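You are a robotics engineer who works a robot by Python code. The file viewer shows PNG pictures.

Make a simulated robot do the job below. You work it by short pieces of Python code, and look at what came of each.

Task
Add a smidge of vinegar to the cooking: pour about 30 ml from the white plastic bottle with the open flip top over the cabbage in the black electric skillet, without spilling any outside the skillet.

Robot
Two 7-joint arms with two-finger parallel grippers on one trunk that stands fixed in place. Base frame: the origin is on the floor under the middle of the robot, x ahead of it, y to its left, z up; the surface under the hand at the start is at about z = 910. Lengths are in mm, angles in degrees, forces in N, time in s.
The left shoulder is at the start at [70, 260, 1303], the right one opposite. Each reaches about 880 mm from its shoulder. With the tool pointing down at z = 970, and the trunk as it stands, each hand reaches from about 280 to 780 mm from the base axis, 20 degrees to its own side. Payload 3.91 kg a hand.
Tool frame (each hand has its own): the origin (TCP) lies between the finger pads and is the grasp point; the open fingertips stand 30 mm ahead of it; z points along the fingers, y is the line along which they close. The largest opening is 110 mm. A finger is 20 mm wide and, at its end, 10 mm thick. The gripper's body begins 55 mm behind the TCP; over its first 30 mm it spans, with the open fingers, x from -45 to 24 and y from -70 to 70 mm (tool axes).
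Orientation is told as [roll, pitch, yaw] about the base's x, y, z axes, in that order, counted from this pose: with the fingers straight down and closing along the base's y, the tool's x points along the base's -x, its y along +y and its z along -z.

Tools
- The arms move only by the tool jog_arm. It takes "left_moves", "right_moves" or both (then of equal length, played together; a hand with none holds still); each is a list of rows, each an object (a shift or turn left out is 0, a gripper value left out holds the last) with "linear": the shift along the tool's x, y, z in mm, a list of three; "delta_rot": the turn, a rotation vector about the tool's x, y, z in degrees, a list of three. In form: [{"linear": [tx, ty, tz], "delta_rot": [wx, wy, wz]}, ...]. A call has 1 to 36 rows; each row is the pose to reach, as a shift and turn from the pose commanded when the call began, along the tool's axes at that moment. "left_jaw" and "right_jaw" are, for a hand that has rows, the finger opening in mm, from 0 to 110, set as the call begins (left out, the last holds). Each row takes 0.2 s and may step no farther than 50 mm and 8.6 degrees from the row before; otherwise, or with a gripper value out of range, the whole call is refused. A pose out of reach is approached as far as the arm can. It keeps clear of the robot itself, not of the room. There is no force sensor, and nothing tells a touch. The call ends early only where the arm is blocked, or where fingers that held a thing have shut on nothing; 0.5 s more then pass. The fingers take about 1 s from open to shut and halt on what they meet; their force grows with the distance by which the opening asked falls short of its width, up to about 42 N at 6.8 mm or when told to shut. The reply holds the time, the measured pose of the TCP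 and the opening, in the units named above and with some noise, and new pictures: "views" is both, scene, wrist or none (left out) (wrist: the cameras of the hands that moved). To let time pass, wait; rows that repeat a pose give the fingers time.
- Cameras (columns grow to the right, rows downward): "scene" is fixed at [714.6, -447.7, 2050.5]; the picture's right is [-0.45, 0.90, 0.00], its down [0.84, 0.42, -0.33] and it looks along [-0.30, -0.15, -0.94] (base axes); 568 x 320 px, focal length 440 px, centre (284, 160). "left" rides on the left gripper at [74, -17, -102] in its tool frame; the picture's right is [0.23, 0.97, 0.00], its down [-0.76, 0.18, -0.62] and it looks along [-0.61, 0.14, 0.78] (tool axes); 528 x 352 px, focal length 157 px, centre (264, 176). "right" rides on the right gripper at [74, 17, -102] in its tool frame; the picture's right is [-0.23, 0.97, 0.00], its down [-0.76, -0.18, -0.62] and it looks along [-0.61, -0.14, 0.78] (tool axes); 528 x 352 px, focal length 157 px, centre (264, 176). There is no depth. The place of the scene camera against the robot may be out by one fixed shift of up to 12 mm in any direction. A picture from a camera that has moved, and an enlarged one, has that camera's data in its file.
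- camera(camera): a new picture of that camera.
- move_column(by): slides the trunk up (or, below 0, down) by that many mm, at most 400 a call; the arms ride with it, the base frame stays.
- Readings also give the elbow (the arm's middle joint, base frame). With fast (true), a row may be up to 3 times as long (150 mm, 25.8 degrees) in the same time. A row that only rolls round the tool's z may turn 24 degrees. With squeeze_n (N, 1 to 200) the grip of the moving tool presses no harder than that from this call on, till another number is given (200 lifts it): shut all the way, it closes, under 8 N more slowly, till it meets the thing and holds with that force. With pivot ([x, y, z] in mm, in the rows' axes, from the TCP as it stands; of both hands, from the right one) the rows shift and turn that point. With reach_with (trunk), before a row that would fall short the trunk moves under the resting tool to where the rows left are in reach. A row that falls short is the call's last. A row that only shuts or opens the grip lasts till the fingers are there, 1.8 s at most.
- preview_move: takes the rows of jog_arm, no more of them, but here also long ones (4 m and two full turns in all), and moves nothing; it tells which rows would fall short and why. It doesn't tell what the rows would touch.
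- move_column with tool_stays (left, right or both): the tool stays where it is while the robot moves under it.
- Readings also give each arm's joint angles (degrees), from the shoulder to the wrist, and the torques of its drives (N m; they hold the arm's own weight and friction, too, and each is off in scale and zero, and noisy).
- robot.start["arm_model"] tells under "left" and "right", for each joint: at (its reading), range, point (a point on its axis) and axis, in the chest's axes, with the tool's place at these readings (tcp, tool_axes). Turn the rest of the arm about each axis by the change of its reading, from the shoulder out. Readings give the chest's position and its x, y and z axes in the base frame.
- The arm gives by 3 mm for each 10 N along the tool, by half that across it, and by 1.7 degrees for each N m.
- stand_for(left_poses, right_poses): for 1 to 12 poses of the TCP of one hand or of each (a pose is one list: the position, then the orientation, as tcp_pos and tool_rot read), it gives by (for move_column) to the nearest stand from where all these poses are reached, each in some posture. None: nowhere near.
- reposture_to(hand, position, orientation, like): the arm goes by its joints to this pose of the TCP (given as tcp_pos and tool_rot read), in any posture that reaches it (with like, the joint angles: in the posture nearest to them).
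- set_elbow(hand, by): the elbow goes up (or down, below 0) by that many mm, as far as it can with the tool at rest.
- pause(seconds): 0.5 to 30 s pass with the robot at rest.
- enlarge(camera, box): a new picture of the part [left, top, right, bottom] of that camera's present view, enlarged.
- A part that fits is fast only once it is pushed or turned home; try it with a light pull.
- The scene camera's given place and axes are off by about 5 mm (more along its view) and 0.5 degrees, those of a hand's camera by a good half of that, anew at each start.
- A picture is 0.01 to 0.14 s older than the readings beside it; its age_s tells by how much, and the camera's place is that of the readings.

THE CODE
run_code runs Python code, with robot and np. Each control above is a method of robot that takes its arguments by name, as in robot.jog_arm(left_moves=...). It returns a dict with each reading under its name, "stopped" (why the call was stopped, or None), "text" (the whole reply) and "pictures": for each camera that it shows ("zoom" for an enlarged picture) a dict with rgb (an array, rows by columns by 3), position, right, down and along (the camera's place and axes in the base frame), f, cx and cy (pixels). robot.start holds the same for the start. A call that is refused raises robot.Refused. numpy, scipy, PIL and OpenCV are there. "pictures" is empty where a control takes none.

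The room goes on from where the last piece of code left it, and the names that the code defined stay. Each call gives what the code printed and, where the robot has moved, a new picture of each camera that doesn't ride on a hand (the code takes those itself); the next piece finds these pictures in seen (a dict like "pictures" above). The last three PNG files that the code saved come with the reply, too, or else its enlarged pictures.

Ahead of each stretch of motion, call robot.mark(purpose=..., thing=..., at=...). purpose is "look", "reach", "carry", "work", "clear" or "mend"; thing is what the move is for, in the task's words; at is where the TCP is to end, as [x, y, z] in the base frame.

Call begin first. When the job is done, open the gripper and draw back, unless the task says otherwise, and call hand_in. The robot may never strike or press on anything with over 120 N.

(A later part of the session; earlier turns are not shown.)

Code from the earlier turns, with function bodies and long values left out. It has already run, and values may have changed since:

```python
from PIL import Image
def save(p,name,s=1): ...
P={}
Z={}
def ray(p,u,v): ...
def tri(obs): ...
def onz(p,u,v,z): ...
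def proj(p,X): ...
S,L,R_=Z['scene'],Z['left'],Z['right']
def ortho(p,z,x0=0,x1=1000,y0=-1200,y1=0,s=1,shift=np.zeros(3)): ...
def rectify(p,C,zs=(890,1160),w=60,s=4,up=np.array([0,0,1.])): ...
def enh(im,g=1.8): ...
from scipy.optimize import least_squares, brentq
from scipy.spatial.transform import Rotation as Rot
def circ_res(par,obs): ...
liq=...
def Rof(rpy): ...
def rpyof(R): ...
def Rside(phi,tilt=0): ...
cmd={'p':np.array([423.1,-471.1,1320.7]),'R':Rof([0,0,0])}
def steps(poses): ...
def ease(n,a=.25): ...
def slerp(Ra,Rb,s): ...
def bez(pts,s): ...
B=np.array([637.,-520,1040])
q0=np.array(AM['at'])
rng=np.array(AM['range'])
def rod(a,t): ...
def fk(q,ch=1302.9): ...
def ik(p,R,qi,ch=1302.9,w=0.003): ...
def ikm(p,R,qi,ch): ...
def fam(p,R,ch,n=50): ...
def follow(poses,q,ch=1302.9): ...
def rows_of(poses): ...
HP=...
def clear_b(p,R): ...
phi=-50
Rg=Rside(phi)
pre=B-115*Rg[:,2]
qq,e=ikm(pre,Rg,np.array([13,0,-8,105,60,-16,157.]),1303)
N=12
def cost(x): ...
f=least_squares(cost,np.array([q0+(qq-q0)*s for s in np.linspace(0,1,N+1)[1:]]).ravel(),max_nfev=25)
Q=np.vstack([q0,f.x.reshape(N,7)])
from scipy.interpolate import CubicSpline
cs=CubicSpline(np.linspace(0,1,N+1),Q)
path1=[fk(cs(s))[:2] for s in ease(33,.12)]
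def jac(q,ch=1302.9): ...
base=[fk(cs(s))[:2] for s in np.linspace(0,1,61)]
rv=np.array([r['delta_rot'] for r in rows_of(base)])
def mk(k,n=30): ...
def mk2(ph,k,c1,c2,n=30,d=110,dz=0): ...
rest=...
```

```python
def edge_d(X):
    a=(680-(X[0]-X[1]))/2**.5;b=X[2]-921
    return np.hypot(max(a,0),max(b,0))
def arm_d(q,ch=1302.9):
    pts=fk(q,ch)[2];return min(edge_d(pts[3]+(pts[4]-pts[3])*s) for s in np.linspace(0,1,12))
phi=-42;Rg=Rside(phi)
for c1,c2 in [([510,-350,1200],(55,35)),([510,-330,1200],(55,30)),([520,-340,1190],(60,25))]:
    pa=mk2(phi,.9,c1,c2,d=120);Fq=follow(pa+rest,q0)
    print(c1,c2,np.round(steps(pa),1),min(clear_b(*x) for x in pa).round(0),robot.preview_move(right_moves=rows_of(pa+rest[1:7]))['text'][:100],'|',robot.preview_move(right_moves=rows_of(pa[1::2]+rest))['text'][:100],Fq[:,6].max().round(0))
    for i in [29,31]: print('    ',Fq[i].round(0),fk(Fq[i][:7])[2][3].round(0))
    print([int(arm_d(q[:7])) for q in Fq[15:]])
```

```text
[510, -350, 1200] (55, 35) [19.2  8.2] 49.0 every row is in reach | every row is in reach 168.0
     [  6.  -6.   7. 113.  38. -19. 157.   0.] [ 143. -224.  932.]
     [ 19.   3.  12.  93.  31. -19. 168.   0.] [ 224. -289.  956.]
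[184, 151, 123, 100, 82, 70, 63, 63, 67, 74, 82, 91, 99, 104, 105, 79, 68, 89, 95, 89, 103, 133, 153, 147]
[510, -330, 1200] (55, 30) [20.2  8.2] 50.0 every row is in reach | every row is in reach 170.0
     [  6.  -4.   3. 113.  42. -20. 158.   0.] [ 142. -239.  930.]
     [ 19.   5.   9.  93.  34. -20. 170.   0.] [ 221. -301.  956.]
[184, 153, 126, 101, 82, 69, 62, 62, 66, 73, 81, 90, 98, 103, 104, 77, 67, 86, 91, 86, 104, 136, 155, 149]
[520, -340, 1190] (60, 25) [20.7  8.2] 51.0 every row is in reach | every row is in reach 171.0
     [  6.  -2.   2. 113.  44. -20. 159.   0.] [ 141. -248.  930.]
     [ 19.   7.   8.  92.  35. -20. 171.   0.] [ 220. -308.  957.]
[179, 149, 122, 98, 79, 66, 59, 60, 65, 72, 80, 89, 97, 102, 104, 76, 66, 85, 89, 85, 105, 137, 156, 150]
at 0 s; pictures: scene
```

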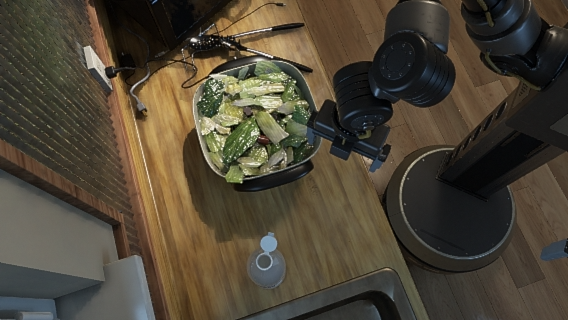

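```python
p_start=cmd['p'].copy()
for up in [60,100]:
  cmd['p']=p_start+[0,0,up];ch=1302.9+up
  for ph in [-42,-48]:
    Rr=Rside(ph)
    rest=[(B-55*Rr[:,2],Rr),(B,Rr),(B+[0,0,60],Rr),([560,-560,1170],Rside(-50,15)),([470,-620,1190],Rside(-54,30)),([380,-680,1180],Rside(-59,45)),([300,-725,1160],Rside(-65,58)),([240,-750,1140],Rside(-68,70)),([235,-750,1125],Rside(-68,85))]
    for c1,c2 in [([510,-350,1200+up*.6],(55,35)),([530,-330,1200+up*.6],(50,35))]:
        pa=mk2(ph,.9,c1,c2,d=120);Fq=follow(pa+rest,q0,ch)
        print(up,ph,c1,c2,np.round(steps(pa),1),min(clear_b(*x) for x in pa).round(0),Fq[:,6].max().round(0),Fq[:,1].min().round(0),Fq[:,7].max().round(1),min(int(arm_d(q[:7],ch)) for q in Fq[15:]))
        for i in [29,31,38]: print('    ',Fq[i].round(0),fk(Fq[i][:7],ch)[2][3].round(0))
cmd['p']=p_start
```

```text
60 -42 [510, -350, 1236.0] (55, 35) [21.2  8.2] 48.0 171.0 -4.0 0.0 80
     [  3.  -4.   5. 104.  38. -11. 166.   0.] [ 123. -236.  988.]
     [ 18.   1.  17.  84.  26.  -9. 171.   0.] [ 216. -275. 1012.]
     [-27.  19.  44. 119.  31. -33. 112.   0.] [ -70. -402. 1040.]
60 -42 [530, -330, 1236.0] (50, 35) [22.8  8.2] 45.0 171.0 51.0 292.3 159
     [-65. 102.   4. 143.  83. -54. 171. 264.] [ 159. -630. 1370.]
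     [-65. 111.  12. 131.  83. -71. 171. 292.] [ 212. -612. 1395.]
     [-50.  53.  11. 116.  83. -43. 125.   0.] [ -82. -566. 1196.]
60 -48 [510, -350, 1236.0] (55, 35) [21.4  8.3] 51.0 169.0 -11.0 0.0 79
     [  8. -11.   8. 100.  40.  -5. 161.   0.] [ 151. -195.  998.]
     [ 21.  -1.  15.  81.  34.  -6. 169.   0.] [ 232. -264. 1019.]
     [-29.  20.  43. 119.  34. -34. 113.   0.] [ -76. -410. 1046.]
60 -48 [530, -330, 1236.0] (50, 35) [22.9  8.3] 48.0 171.0 51.0 296.0 159
     [-65. 104.   6. 143.  83. -58. 171. 276.] [ 169. -628. 1375.]
     [-65. 111.  13. 130.  83. -74. 171. 296.] [ 215. -611. 1397.]
     [-50.  53.  11. 116.  83. -43. 125.   0.] [ -82. -566. 1196.]
100 -42 [510, -350, 1260.0] (55, 35) [22.6  8.2] 47.0 171.0 52.0 316.1 165
     [-65. 101.  -1. 143.  83. -51. 171. 287.] [ 150. -632. 1406.]
     [-65. 110.   7. 132.  83. -66. 171. 316.] [ 203. -616. 1431.]
     [-46.  52.   3. 110.  83. -39. 129.   0.] [ -73. -560. 1219.]
100 -42 [530, -330, 1260.0] (50, 35) [24.1  8.2] 44.0 171.0 52.0 316.1 165
     [-65. 101.  -1. 143.  83. -51. 171. 287.] [ 150. -632. 1406.]
     [-65. 110.   7. 132.  83. -66. 171. 316.] [ 203. -616. 1431.]
     [-46.  52.   3. 110.  83. -39. 129.   0.] [ -73. -560. 1219.]
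100 -48 [510, -350, 1260.0] (55, 35) [22.8  8.3] 50.0 171.0 52.0 319.9 165
     [-65. 103.   1. 143.  83. -54. 171. 299.] [ 160. -630. 1410.]
     [-65. 110.   9. 131.  83. -69. 171. 320.] [ 205. -615. 1432.]
     [-46.  52.   3. 110.  83. -39. 129.   0.] [ -73. -560. 1219.]
100 -48 [530, -330, 1260.0] (50, 35) [24.3  8.3] 48.0 171.0 52.0 319.9 165
     [-65. 103.   1. 143.  83. -54. 171. 299.] [ 160. -630. 1410.]
     [-65. 110.   9. 131.  83. -69. 171. 320.] [ 205. -615. 1432.]
     [-46.  52.   3. 110.  83. -39. 129.   0.] [ -73. -560. 1219.]
at 0 s; pictures: none, as the robot has not moved
```

```python
up=70;cmd['p']=p_start+[0,0,up];ch=1302.9+up
for ph in [-42,-47]:
    Rr=Rside(ph)
    rest=[(B-55*Rr[:,2],Rr),(B,Rr),(B+[0,0,60],Rr),([560,-560,1170],Rside(-50,15)),([470,-620,1190],Rside(-54,30)),([380,-680,1180],Rside(-59,45)),([300,-725,1160],Rside(-65,58)),([240,-750,1140],Rside(-68,70)),([235,-750,1125],Rside(-68,85))]
    for dz,c1,c2 in [(30,[490,-350,1260],(55,50)),(50,[500,-350,1270],(55,45)),(30,[500,-350,1280],(55,70))]:
        pa=mk2(ph,1.,c1,c2,d=130,dz=dz,n=31);Fq=follow(pa+rest,q0,ch)
        print(ph,dz,c1,c2,np.round(steps(pa),1),min(clear_b(*x) for x in pa).round(0),Fq[:31,6].max().round(0),Fq[:,1].min().round(0),Fq[:,7].max().round(1),[int(arm_d(q[:7],ch)) for q in Fq[18:]])
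        for i in [30,32,39]: print('    ',Fq[i].round(0),fk(Fq[i][:7],ch)[2][3].round(0))
cmd['p']=p_start
```

```text
-42 30 [490, -350, 1260] (55, 50) [18.6  8. ] 53.0 159.0 -12.0 0.0 [157, 138, 122, 111, 107, 107, 111, 117, 125, 133, 140, 144, 146, 107, 107, 136, 156, 153, 161, 172, 175, 167]
     [  4. -12.  14. 109.  29. -12. 159.   0.] [ 127. -187. 1005.]
     [ 18.  -1.  20.  83.  23.  -6. 170.   0.] [ 218. -264. 1023.]
     [-25.  16.  46. 118.  29. -31. 111.   0.] [ -62. -388. 1041.]
-42 50 [500, -350, 1270] (55, 45) [18.1  8. ] 49.0 160.0 -10.0 0.0 [168, 148, 133, 123, 118, 119, 122, 129, 137, 146, 153, 158, 160, 105, 106, 134, 154, 152, 162, 173, 176, 166]
     [  4. -10.  10. 112.  33. -15. 158.   0.] [ 130. -200. 1003.]
     [ 18.   0.  18.  83.  25.  -7. 171.   0.] [ 216. -271. 1022.]
     [-27.  18.  44. 118.  31. -32. 112.   0.] [ -68. -395. 1046.]
-42 30 [500, -350, 1280] (55, 70) [17.5  8. ] 51.0 161.0 -10.0 0.0 [167, 147, 131, 120, 114, 113, 116, 121, 127, 134, 140, 144, 145, 106, 106, 134, 154, 152, 162, 173, 176, 166]
     [  3. -10.  11. 109.  32. -12. 160.   0.] [ 124. -200. 1002.]
     [ 18.   0.  18.  83.  25.  -7. 171.   0.] [ 216. -271. 1022.]
     [-27.  18.  44. 118.  31. -32. 112.   0.] [ -68. -395. 1046.]
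-47 30 [490, -350, 1260] (55, 50) [18.8  8.1] 55.0 157.0 -17.0 0.0 [148, 130, 116, 107, 105, 108, 114, 121, 129, 139, 146, 151, 152, 112, 113, 143, 158, 154, 161, 171, 175, 167]
     [  8. -17.  15. 106.  32.  -7. 154.   0.] [ 150. -159. 1016.]
     [ 21.  -4.  22.  81.  27.  -3. 165.   0.] [ 235. -244. 1031.]
     [-24.  15.  47. 118.  27. -31. 111.   0.] [ -57. -383. 1037.]
-47 50 [500, -350, 1270] (55, 45) [18.3  8.1] 51.0 159.0 -15.0 0.0 [158, 140, 127, 119, 116, 119, 124, 132, 141, 152, 160, 165, 167, 111, 112, 141, 155, 152, 162, 173, 176, 167]
     [  8. -15.  11. 109.  37. -10. 153.   0.] [ 153. -172. 1013.]
     [ 21.  -3.  19.  80.  30.  -4. 168.   0.] [ 232. -254. 1029.]
     [-26.  17.  45. 118.  30. -31. 112.   0.] [ -66. -393. 1045.]
-47 30 [500, -350, 1280] (55, 70) [17.7  8.1] 54.0 160.0 -15.0 0.0 [157, 139, 125, 115, 112, 113, 118, 124, 132, 140, 146, 150, 151, 111, 112, 141, 155, 152, 162, 173, 176, 167]
     [  7. -15.  12. 106.  35.  -7. 156.   0.] [ 147. -172. 1012.]
     [ 21.  -3.  19.  80.  29.  -3. 168.   0.] [ 232. -253. 1029.]
     [-26.  17.  45. 118.  30. -31. 112.   0.] [ -65. -392. 1044.]
at 0 s; pictures: none, as the robot has not moved
```

```python
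phi=-43;Rg=Rside(phi)
pre=B-130*Rg[:,2]+[0,0,30]
robot.mark(purpose='reach',thing='white plastic bottle',at=B.tolist())
r=robot.move_column(by=70);print(r['text'])
cmd['p']=np.array(r['right_tcp_pos']);cmd['R']=Rof(r['right_tool_rot'])
pa=mk2(phi,1.,[500,-350,1280],(55,70),d=130,dz=30,n=31)
rest=[(B,Rg),(B+[0,0,60],Rg),([560,-560,1170],Rside(-50,15)),([380,-680,1180],Rside(-59,45)),([235,-750,1125],Rside(-68,85))]
pv=robot.preview_move(right_moves=rows_of(pa+rest))['text'];print(pv)
def go(poses,**kw):
    r=robot.jog_arm(right_moves=rows_of(poses),**kw)
    cmd['p']=np.array(poses[-1][0],float);cmd['R']=poses[-1][1]
    return r
def rep(r):
    print('t',r['clock'],'stopped',r['stopped'],'pos',r['right_tcp_pos'],'err',np.array(r['right_tcp_pos'])-cmd['p'],Rot.from_matrix(cmd['R'].T@Rof(r['right_tool_rot'])).as_rotvec(degrees=True),'w',r['right_width'],'q',r['right_joint angles'],'elbow',r['right_elbow'],'chest',r['chest position'])
if pv.startswith('every'):
    r=go(pa,views='wrist');rep(r);print(r['text'][-300:])
    P['pre']=r['pictures']['right'];save(P['pre'],'pre.png',2)
```

```text
clock: 1.5
left_tcp_pos: [454.1, -53.0, 1435.0]
left_tool_rot: [0.1, 0.1, 0.0]
left_width: 110.1
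left_joint angles: [155.2, -13.1, -131.4, 82.0, -30.4, 69.4, -159.6]
left_joint torques: [12.19, 10.47, -0.4, -5.57, -0.14, 0.15, -0.13]
left_elbow: [241.8, 151.8, 1691.8]
right_tcp_pos: [423.3, -470.3, 1390.8]
right_tool_rot: [0.0, 0.0, 0.1]
right_width: 109.9
right_joint angles: [-13.9, 140.0, 19.4, 102.2, -75.2, 46.3, 123.7]
right_joint torques: [15.67, 15.58, 4.75, -6.57, -0.05, -0.05, -0.01]
right_elbow: [170.6, -496.4, 1651.4]
trunk travel left (down, up): [-883.0, 57.0]
chest position: [0.1, -0.3, 1371.8]
chest axes: [[1.0, 0.0, -0.0003], [0.0, 1.0, 0.0004], [0.0003, -0.0004, 1.0]]
every row is in reach
t 8.1 stopped None pos [543.5, -431.3, 1070.0] err [1.58 0.04 0.  ] [-0.   -0.02  0.1 ] w 109.9 q [3.9, -6.7, 5.6, 108.3, 38.7, -12.7, 161.4] elbow [127.6, -219.8, 1001.0] chest [-0.1, 0.1, 1372.2]
, 0.35, -2.33, 10.84, -0.41, 0.81, 0.03]
right_elbow: [127.6, -219.8, 1001.0]
right joints allow a turn about the tool's z of: [10.0, -340.0]
trunk travel left (down, up): [-883.0, 57.0]
chest position: [-0.1, 0.1, 1372.2]
chest axes: [[1.0, 0.0, -0.0002], [0.0, 1.0, 0.0001], [0.0002, -0.0001, 1.0]]
at 8 s; pictures: scene, pre.png
```

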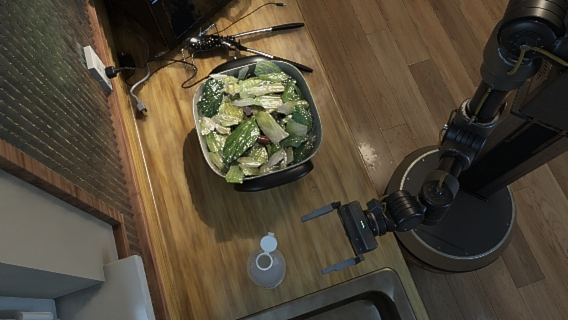

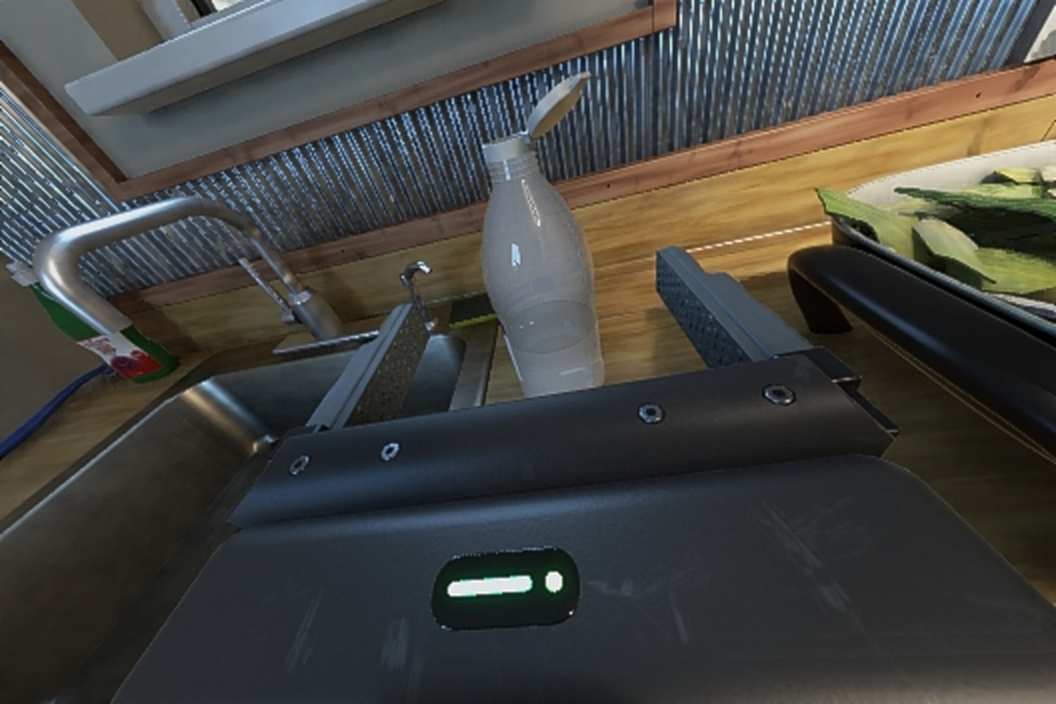

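```python
r_pre=r
for nm,box in [('p1',[215,58,305,118]),('p2',[225,95,315,155]),('p3',[228,140,318,200])]:
    Z[nm]=robot.enlarge(camera='right',box=box)['pictures']['zoom']
    Image.fromarray(enh(Z[nm]['rgb'],1.8)).resize((528*3,352*3),Image.BICUBIC).save(nm+'.png')
print({k:v for k,v in Z['p1'].items() if k!='rgb'})
```

```text
{'position': array([ 455.1, -374.8, 1145.6]), 'right': array([-0.67, -0.71, -0.23]), 'down': array([-0.33,  0.56, -0.76]), 'along': array([ 0.67, -0.43, -0.61]), 'f': 920.7, 'cx': 287.5, 'cy': 692.3, 'age_s': 0.028}
at 8 s; pictures: p1.png, p2.png, p3.png
```

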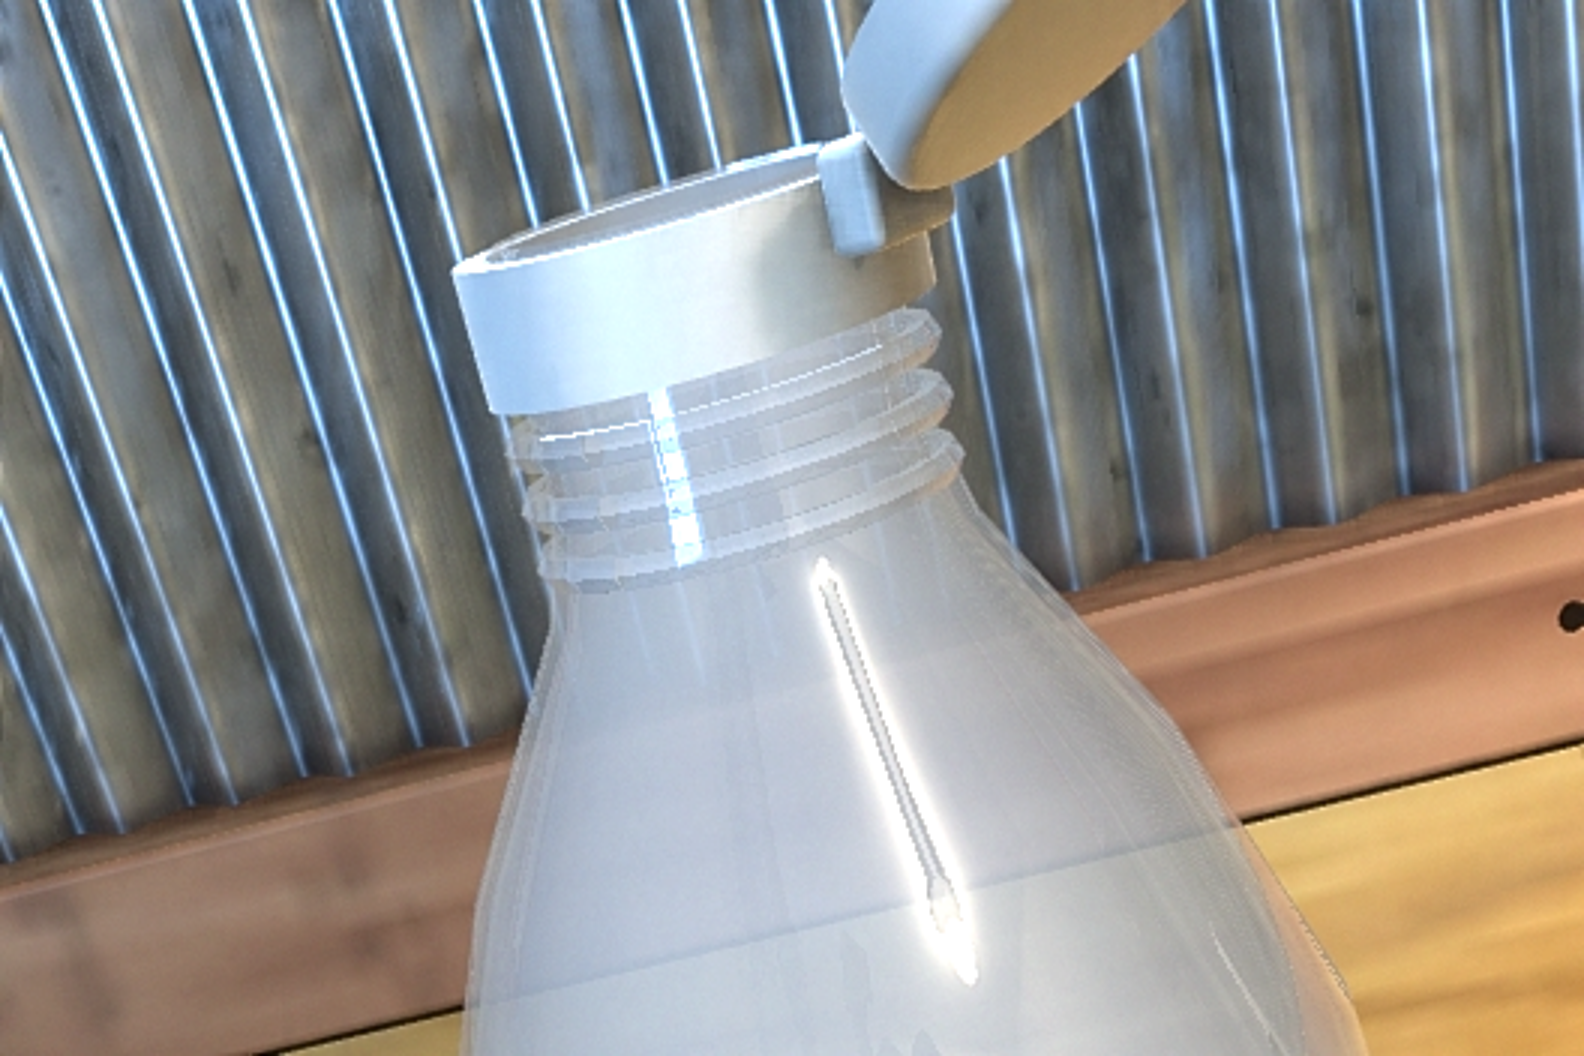

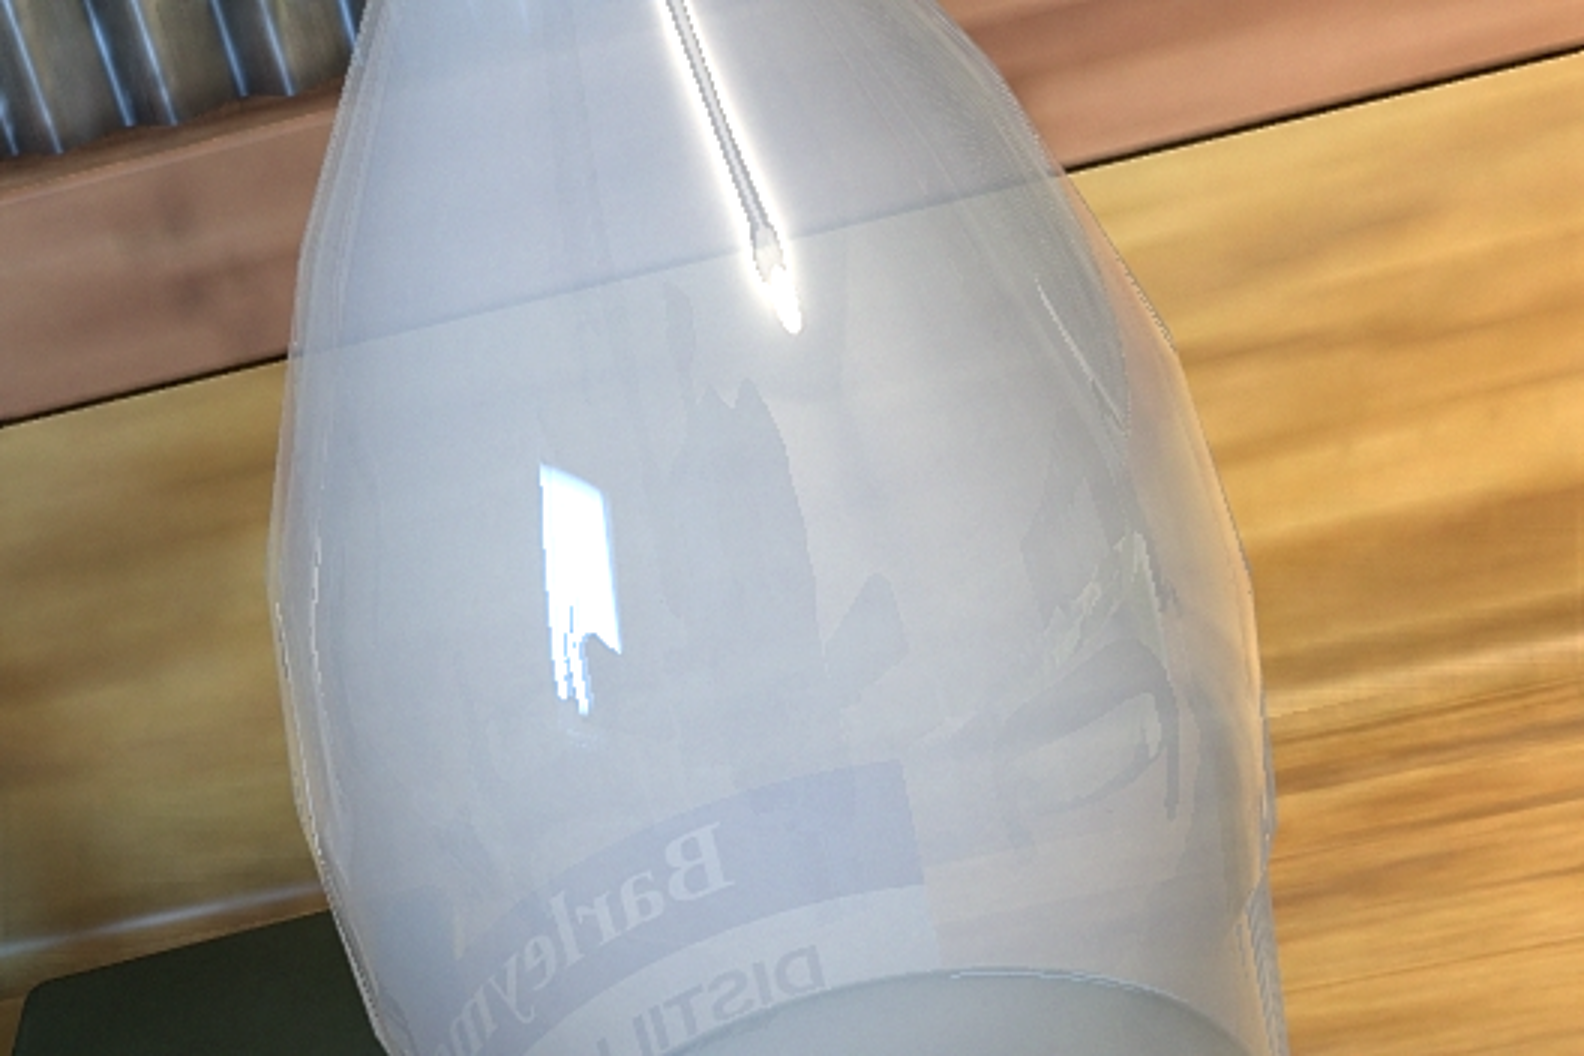

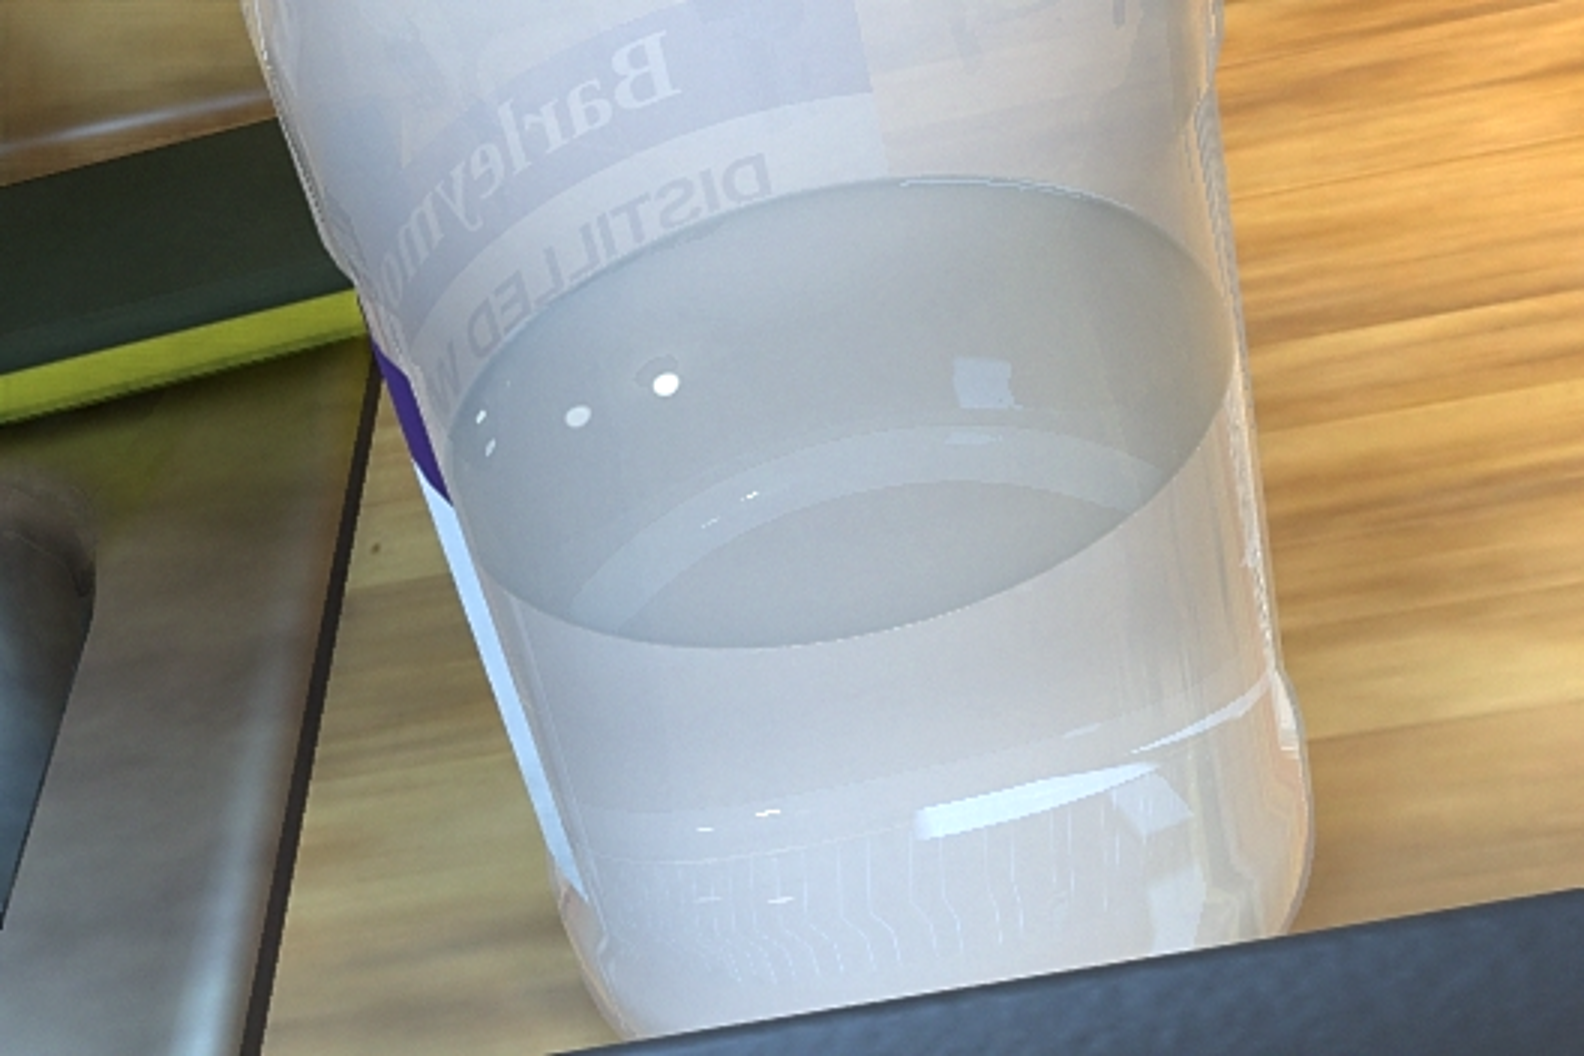

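```python
liq3=(Z['p3'],[(446,455),(462,400),(520,335),(600,277),(700,225),(800,195),(920,177),(1040,181),(1140,212),(1200,265),(1232,335),(1215,410),(1160,488),(1080,550),(980,600),(860,635),(740,647),(620,637),(530,607),(480,560)],3)
for ob in [[liq3],[liq3,liq[1]],[liq3,liq[0]],[liq3]+liq]:
    f=least_squares(circ_res,[636,-520,993,40],args=(ob,)) if len(ob)>1 else least_squares(lambda x:circ_res([x[0],x[1],992,x[2]],ob),[636,-520,40])
    print(f.x,f.fun.std())
print(tri([(Z['p1'],678/3,204/3),(R_,519/2,564/2)]),tri([(Z['p1'],678/3,204/3),(L,339/2,510/2)]))
sil={'a':[(Z['p1'],[(452,270),(492,413)]),(Z['p1'],[(551,590),(549,630),(520,720),(497,810),(476,900),(465,1000),(460,1050)]),(Z['p2'],[(275,480),(267,570),(276,660),(298,815),(330,900),(375,1030)]),(Z['p3'],[(352,285),(373,345),(412,462),(480,662),(548,865),(560,920),(585,985),(620,1035)])],
     'b':[(Z['p1'],[(927,232),(935,285)]),(Z['p1'],[(962,475),(978,505),(1070,603),(1170,715),(1243,822),(1350,995)]),(Z['p2'],[(1215,480),(1252,590),(1265,700),(1277,810),(1270,880)]),(Z['p3'],[(1226,200),(1245,380),(1265,540),(1280,665),(1303,725),(1313,800),(1310,870),(1290,930)])]}
def prof(C,zs):
    return np.array([[min(np.linalg.norm(onz(p,u/3,v/3,z)[:2]-C) for p,pts in sil[k] for (u0,v0),(u1,v1) in zip(pts[:-1],pts[1:]) for u,v in np.linspace((u0,v0),(u1,v1),40)) for k in sil] for z in zs])
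zs=[921,923,925,930,935,940,945,950,970,990,1010,1020,1025,1030,1035,1040,1045,1050,1055,1060,1070,1080,1090,1100,1105,1108,1110,1128]
for z,a in zip(zs,prof(np.array([636.5,-519.5]),zs)): print(z,a,a.mean().round(1))
```

```text
[ 635.24 -521.53   39.72] 0.41591795903716394
[ 635.33 -520.58  992.46   39.83] 0.8095010048954018
[ 639.29 -524.22  988.57   40.58] 0.6006206905513933
[ 636.73 -521.11  991.47   40.09] 0.9104137225288866
(array([ 636.4 , -520.55, 1131.68]), [1.0, 1.0]) (array([ 638.7 , -523.63, 1131.01]), [0.0, 0.0])
921 [38.79 42.08] 40.4
923 [39.1  42.63] 40.9
925 [39.49 43.23] 41.4
930 [40.46 44.48] 42.5
935 [40.57 44.68] 42.6
940 [40.14 44.24] 42.2
945 [39.85 43.31] 41.6
950 [39.8  42.91] 41.4
970 [39.61 42.84] 41.2
990 [39.49 42.74] 41.1
1010 [39.32 43.08] 41.2
1020 [39.3  43.27] 41.3
1025 [40.22 44.08] 42.2
1030 [40.45 44.55] 42.5
1035 [40.43 44.56] 42.5
1040 [40.42 44.54] 42.5
1045 [40.53 44.51] 42.5
1050 [40.11 43.75] 41.9
1055 [39.18 42.77] 41.0
1060 [38.24 43.28] 40.8
1070 [35.47 39.44] 37.5
1080 [31.01 35.11] 33.1
1090 [26.47 30.36] 28.4
1100 [20.36 24.02] 22.2
1105 [16.9  20.63] 18.8
1108 [14.72 18.59] 16.7
1110 [13.98 17.82] 15.9
1128 [14.53 32.18] 23.4
at 8 s; pictures: none, as the robot has not moved
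```

```python
B=np.array([635.6,-521.2,1038.])
robot.mark(purpose='reach',thing='white plastic bottle',at=B.tolist())
pa=[(bez([cmd['p'],B-65*Rg[:,2]+[0,0,4],B],s),Rg) for s in ease(8,.3)]
print(robot.preview_move(right_moves=rows_of(pa))['text'])
r=go(pa);rep(r)
if not r['stopped']:
    r=go([(B,Rg)],right_jaw=0,squeeze_n=22,views='wrist');rep(r)
    r_grasp=r;P['grasp']=r['pictures']['right'];save(P['grasp'],'grasp.png',2)
```

```text
every row is in reach
t 10.2 stopped None pos [634.7, -520.6, 1039.9] err [-0.9  0.6  1.9] [-0.2   0.1  -0.01] w 109.9 q [19.8, -4.0, 24.9, 82.8, 20.1, -4.6, 165.8] elbow [222.5, -244.3, 1027.7] chest [-0.9, -1.2, 1372.2]
t 12.1 stopped None pos [635.1, -520.8, 1039.5] err [-0.5  0.4  1.5] [ 0.2   0.15 -0.14] w 84.5 q [19.8, -3.9, 24.9, 82.6, 20.0, -4.5, 165.9] elbow [224.6, -248.0, 1025.3] chest [-1.0, -1.1, 1372.1]
at 12 s; pictures: scene, grasp.png
```

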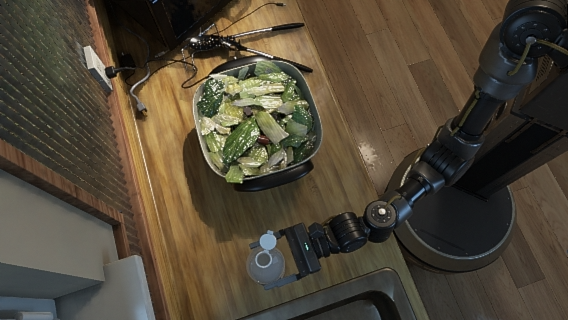

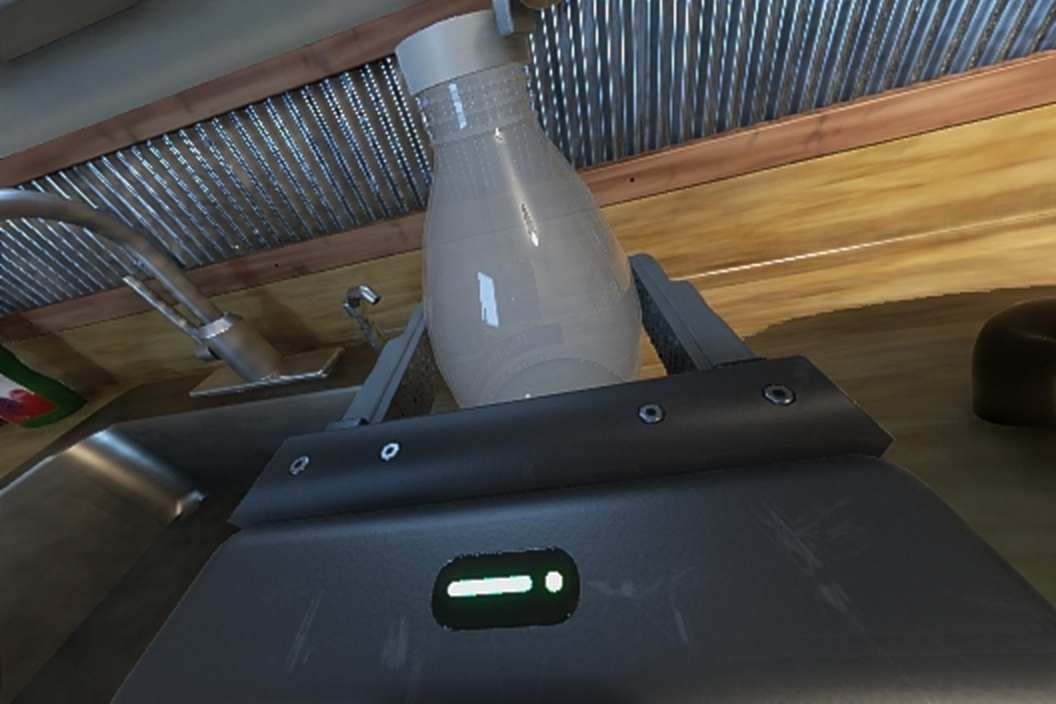

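```python
for nm,box in [('g1',[180,0,290,73]),('g2',[228,145,318,205])]:
    Z[nm]=robot.enlarge(camera='right',box=box)['pictures']['zoom']
    Image.fromarray(enh(Z[nm]['rgb'],1.8)).resize((528*2,352*2),Image.BICUBIC).save(nm+'.png')
# profile (h above base z=920)
HZ=np.array([921.5,923,926,930,938,945,1020,1027,1046,1057,1070,1080,1090,1100,1108,1111,1132])-920
RO=np.array([37,39.5,41.5,42.7,42.7,41.4,41.4,42.7,42.7,41.2,37.7,33.3,28.5,22.3,16.5,15,15])
RI=RO-1.2
hh=np.arange(1.75,212,.5);ri=np.interp(hh,HZ,RI)
def vol(tilt,d):  # plane: h*cos+y*sin = d
    c,s=np.cos(np.radians(tilt)),np.sin(np.radians(max(tilt,1e-3)))
    y=np.clip((d-hh*c)/s/ri,-1,1)
    return (ri**2*(np.pi/2+np.arcsin(y)+y*np.sqrt(1-y*y))).sum()*.5/1000
def dlip(t): return 212*np.cos(np.radians(t))-13.8*np.sin(np.radians(t))
V0=vol(0,72);print(V0,vol(0,212))
for t in [60,70,74,76,78,79,80,81,82,83,84,85,86,88]:
    print(t,round(vol(t,dlip(t)),1),[round(brentq(lambda d:vol(t,d)-V,-60,200)-dlip(t),2) for V in (V0,V0-30)])
```

```text
360.65427497892153 865.7336847299649
60 823.0 [np.float64(-58.2), np.float64(-61.14)]
70 745.9 [np.float64(-35.4), np.float64(-37.93)]
74 686.2 [np.float64(-26.25), np.float64(-28.67)]
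76 642.6 [np.float64(-21.71), np.float64(-24.08)]
78 590.4 [np.float64(-17.19), np.float64(-19.52)]
79 562.5 [np.float64(-14.95), np.float64(-17.25)]
80 533.7 [np.float64(-12.71), np.float64(-14.99)]
81 504.3 [np.float64(-10.48), np.float64(-12.75)]
82 474.5 [np.float64(-8.26), np.float64(-10.51)]
83 444.4 [np.float64(-6.05), np.float64(-8.28)]
84 414.2 [np.float64(-3.86), np.float64(-6.07)]
85 383.9 [np.float64(-1.67), np.float64(-3.87)]
86 353.8 [np.float64(0.49), np.float64(-1.68)]
88 294.3 [np.float64(4.71), np.float64(2.61)]
at 12 s; pictures: g1.png, g2.png
```

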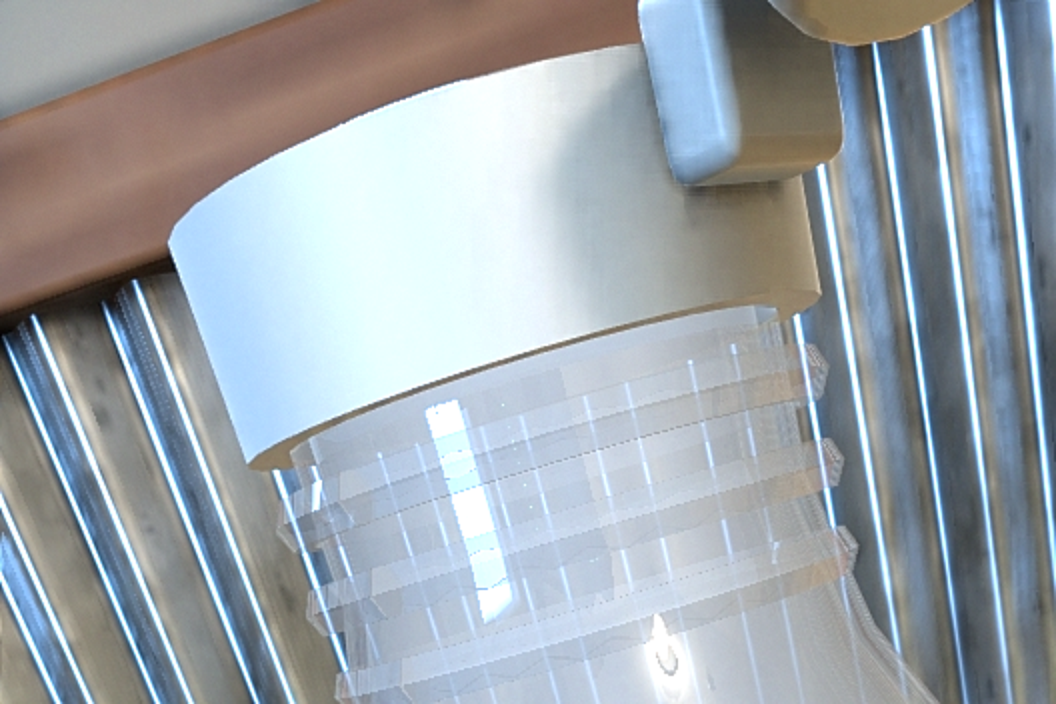

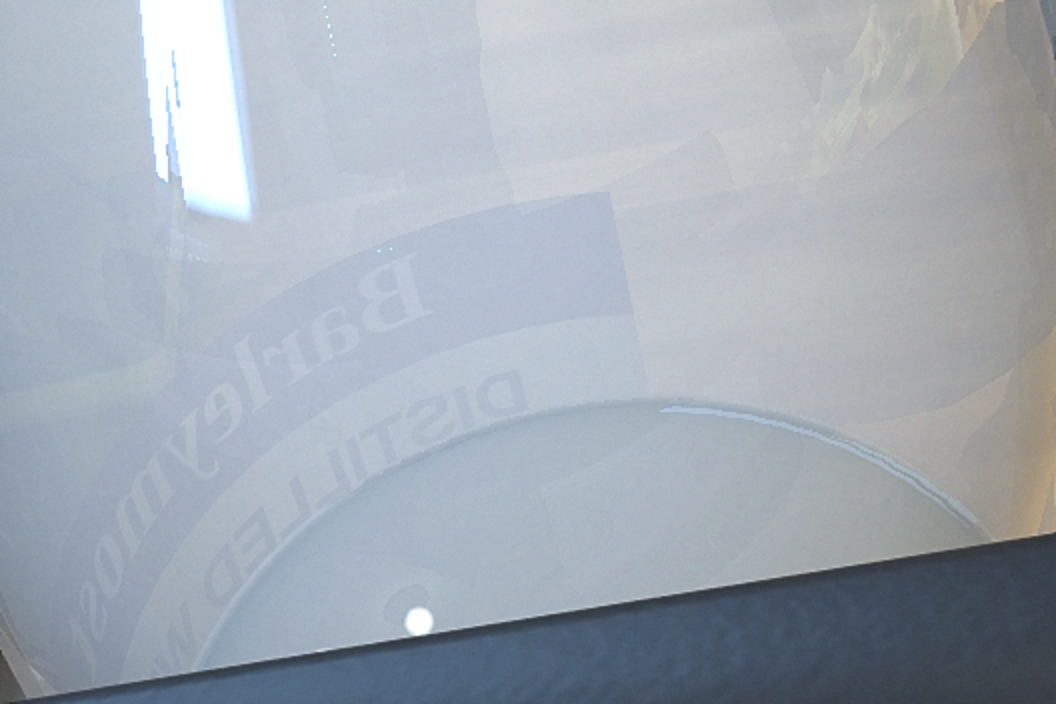

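```python
LIP=np.array([92.5,-14,0]);PH2=-62;LP=np.array([313.,-714,1113])
def pour_pose(t):
    R=Rside(PH2,t);return LP+[0,0,1.6*max(0,84-t)]-R@LIP,R
BP=np.array([[h-119.5,r*np.cos(a),r*np.sin(a)] for h,r in zip(HZ,RO) for a in np.linspace(0,2*np.pi,16,endpoint=False)]+[[x,y,z] for x in(-45,24) for y in(-72,72) for z in(-55,-120)]+[[0,-62,30]])
def clear_s(p,R):
    X=p+BP@R.T
    return np.hypot(np.maximum(0,np.hypot(X[:,0]-321,X[:,1]+710)-205),np.maximum(0,X[:,2]-1032)).min()
T1=70
pe,Re=pour_pose(T1)
def carry_pose(s,T=T1):
    pe=pour_pose(T)[0]
    u=np.clip((s-.12)/.88,0,1)
    return bez([B,B+[0,0,150],[560,-570,1235],[330,-710,1190],pe],s),Rside(phi+(PH2-phi)*u,T*u**1.45)
n=27;t=np.arange(1,n+1)/n
carry=[carry_pose(s) for s in (1-np.cos(np.pi*t))/2]
print(steps(carry),robot.preview_move(right_moves=rows_of(carry+[pour_pose(80),pour_pose(92)]))['text'])
Fq=follow(carry+[pour_pose(80),pour_pose(88)],np.array(r['right_joint angles']),1372)
for (p,R),q in zip(carry+[pour_pose(80),pour_pose(88)],Fq): print(p.round(0),(p+R@LIP).round(0),round(np.degrees(np.arccos(R[2,0]))),round(clear_s(p,R)),q.round(0),round(arm_d(q[:7],1372)))
```

```text
(np.float64(38.010567914059436), np.float64(5.2376390144993525)) every row is in reach
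[ 636. -521. 1040.] [ 645. -511. 1133.] 0 76 [ 20.  -4.  25.  83.  20.  -5. 166.   0.] 110
[ 636. -521. 1046.] [ 645. -511. 1138.] 0 76 [ 20.  -4.  25.  84.  20.  -6. 165.   0.] 113
[ 635. -521. 1056.] [ 645. -511. 1148.] 0 76 [ 20.  -4.  25.  86.  21.  -8. 165.   0.] 118
[ 634. -522. 1068.] [ 644. -512. 1161.] 0 75 [ 20.  -4.  24.  88.  21. -10. 164.   0.] 124
[ 632. -523. 1083.] [ 642. -513. 1176.] 0 73 [ 21.  -4.  24.  90.  21. -12. 162.   0.] 131
[ 629. -525. 1100.] [ 639. -515. 1192.] 0 72 [ 21.  -4.  24.  93.  22. -15. 161.   0.] 138
[ 623. -529. 1117.] [ 634. -518. 1209.] 1 76 [ 21.  -4.  24.  96.  23. -18. 159.   0.] 146
[ 615. -534. 1134.] [ 628. -522. 1226.] 2 82 [ 22.  -4.  24.  99.  25. -21. 155.   0.] 152
[ 604. -541. 1150.] [ 619. -527. 1241.] 4 75 [ 22.  -4.  24. 102.  26. -23. 152.   0.] 156
[ 589. -551. 1164.] [ 607. -533. 1255.] 7 58 [ 21.  -3.  24. 106.  28. -26. 148.   0.] 158
[ 570. -562. 1176.] [ 592. -542. 1265.] 10 44 [ 21.  -2.  25. 109.  29. -29. 143.   0.] 159
[ 547. -577. 1185.] [ 574. -553. 1271.] 14 43 [ 19.  -0.  26. 113.  30. -32. 140.   0.] 158
[ 520. -593. 1191.] [ 553. -566. 1274.] 18 40 [ 17.   2.  27. 116.  30. -35. 136.   0.] 156
[ 491. -611. 1193.] [ 529. -580. 1273.] 23 38 [ 14.   4.  29. 119.  29. -38. 134.   0.] 154
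[ 459. -629. 1192.] [ 504. -596. 1268.] 28 39 [ 10.   7.  32. 122.  28. -40. 134.   0.] 154
[ 426. -649. 1189.] [ 477. -613. 1259.] 33 38 [  5.   9.  35. 123.  26. -41. 135.   0.] 156
[ 394. -668. 1183.] [ 450. -629. 1247.] 38 35 [ -1.  12.  38. 124.  23. -42. 137.   0.] 161
[ 363. -686. 1176.] [ 424. -645. 1234.] 43 32 [ -7.  14.  41. 124.  21. -41. 139.   0.] 168
[ 334. -702. 1167.] [ 400. -660. 1218.] 48 28 [-12.  15.  44. 124.  19. -39. 140.   0.] 174
[ 309. -717. 1158.] [ 379. -674. 1203.] 53 24 [-17.  16.  46. 123.  17. -37. 141.   0.] 178
[ 287. -729. 1148.] [ 360. -685. 1187.] 57 20 [-21.  16.  48. 121.  16. -34. 140.   0.] 179
[ 269. -738. 1140.] [ 345. -695. 1173.] 61 16 [-23.  16.  50. 120.  16. -32. 140.   0.] 179
[ 255. -746. 1132.] [ 333. -702. 1160.] 64 13 [-25.  16.  50. 118.  16. -30. 138.   0.] 176
[ 245. -751. 1126.] [ 324. -708. 1150.] 67 10 [-27.  16.  51. 117.  16. -28. 137.   0.] 173
[ 237. -754. 1121.] [ 318. -711. 1142.] 68 5 [-28.  16.  51. 116.  16. -27. 136.   0.] 170
[ 233. -756. 1118.] [ 314. -713. 1137.] 70 3 [-28.  16.  51. 116.  16. -27. 135.   0.] 169
[ 232. -757. 1117.] [ 313. -714. 1135.] 70 2 [-28.  16.  51. 116.  16. -26. 135.   0.] 168
[ 230. -758. 1117.] [ 313. -714. 1119.] 80 6 [-29.  17.  51. 116.  17. -26. 126.   0.] 169
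[ 231. -758. 1124.] [ 313. -714. 1113.] 88 18 [-30.  18.  50. 116.  18. -28. 119.   0.] 174
at 12 s; pictures: scene
```

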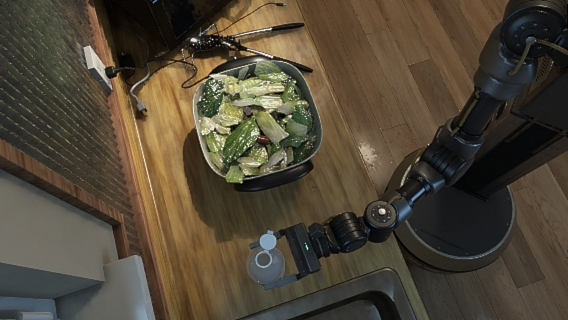

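```python
LP=np.array([313.,-714,1117])
def pour_pose(t):
    R=Rside(PH2,t);return LP+[0,0,3.0*max(0,85-t)]-R@LIP,R
def carry_pose(s,T=T1):
    pe=pour_pose(T)[0]
    u=np.clip((s-.12)/.88,0,1)
    return bez([B,B+[0,0,160],[570,-565,1235],[330,-710,1195],pe],s),Rside(phi+(PH2-phi)*u,T*u**1.45)
carry=[carry_pose(s) for s in (1-np.cos(np.pi*t))/2]
print([round(clear_s(*x)) for x in carry+[pour_pose(a) for a in(75,80,84,88)]])
pv=robot.preview_move(right_moves=rows_of(carry+[pour_pose(80),pour_pose(92)]))['text'];print(pv)
if pv.startswith('every'):
    robot.mark(purpose='carry',thing='white plastic bottle',at=carry[-1][0].tolist())
    r=go(carry,views='wrist');rep(r);r70=r
    P['t70']=r['pictures']['right'];save(P['t70'],'t70.png',2)
    for nm,box in [('t70a',[170,50,350,215]),('t70b',[200,130,320,210])]:
        z=robot.enlarge(camera='right',box=box);Z[nm]=z['pictures']['zoom'];print(z['text'][:100])
        Image.fromarray(enh(Z[nm]['rgb'],1.3)).resize((528*2,352*2),Image.BICUBIC).save(nm+'.png')
```

```text
[76, 76, 76, 75, 73, 74, 79, 86, 78, 62, 50, 49, 46, 44, 45, 45, 44, 43, 41, 39, 38, 36, 35, 34, 31, 29, 28, 23, 19, 16, 22]
every row is in reach
t 18.5 stopped None pos [232.8, -757.3, 1144.1] err [ 0.77 -0.24  0.58] [ 0.13 -0.19  0.3 ] w 84.3 q [-26.4, 16.0, 55.5, 119.4, 11.3, -31.7, 135.2] elbow [-71.5, -388.8, 1047.3] chest [1.0, -1.8, 1372.2]
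2.13 times; it has an f, cx and cy of its own
4.40 times; it has an f, cx and cy of its own
at 19 s; pictures: scene, t70.png, t70a.png, t70b.png
```

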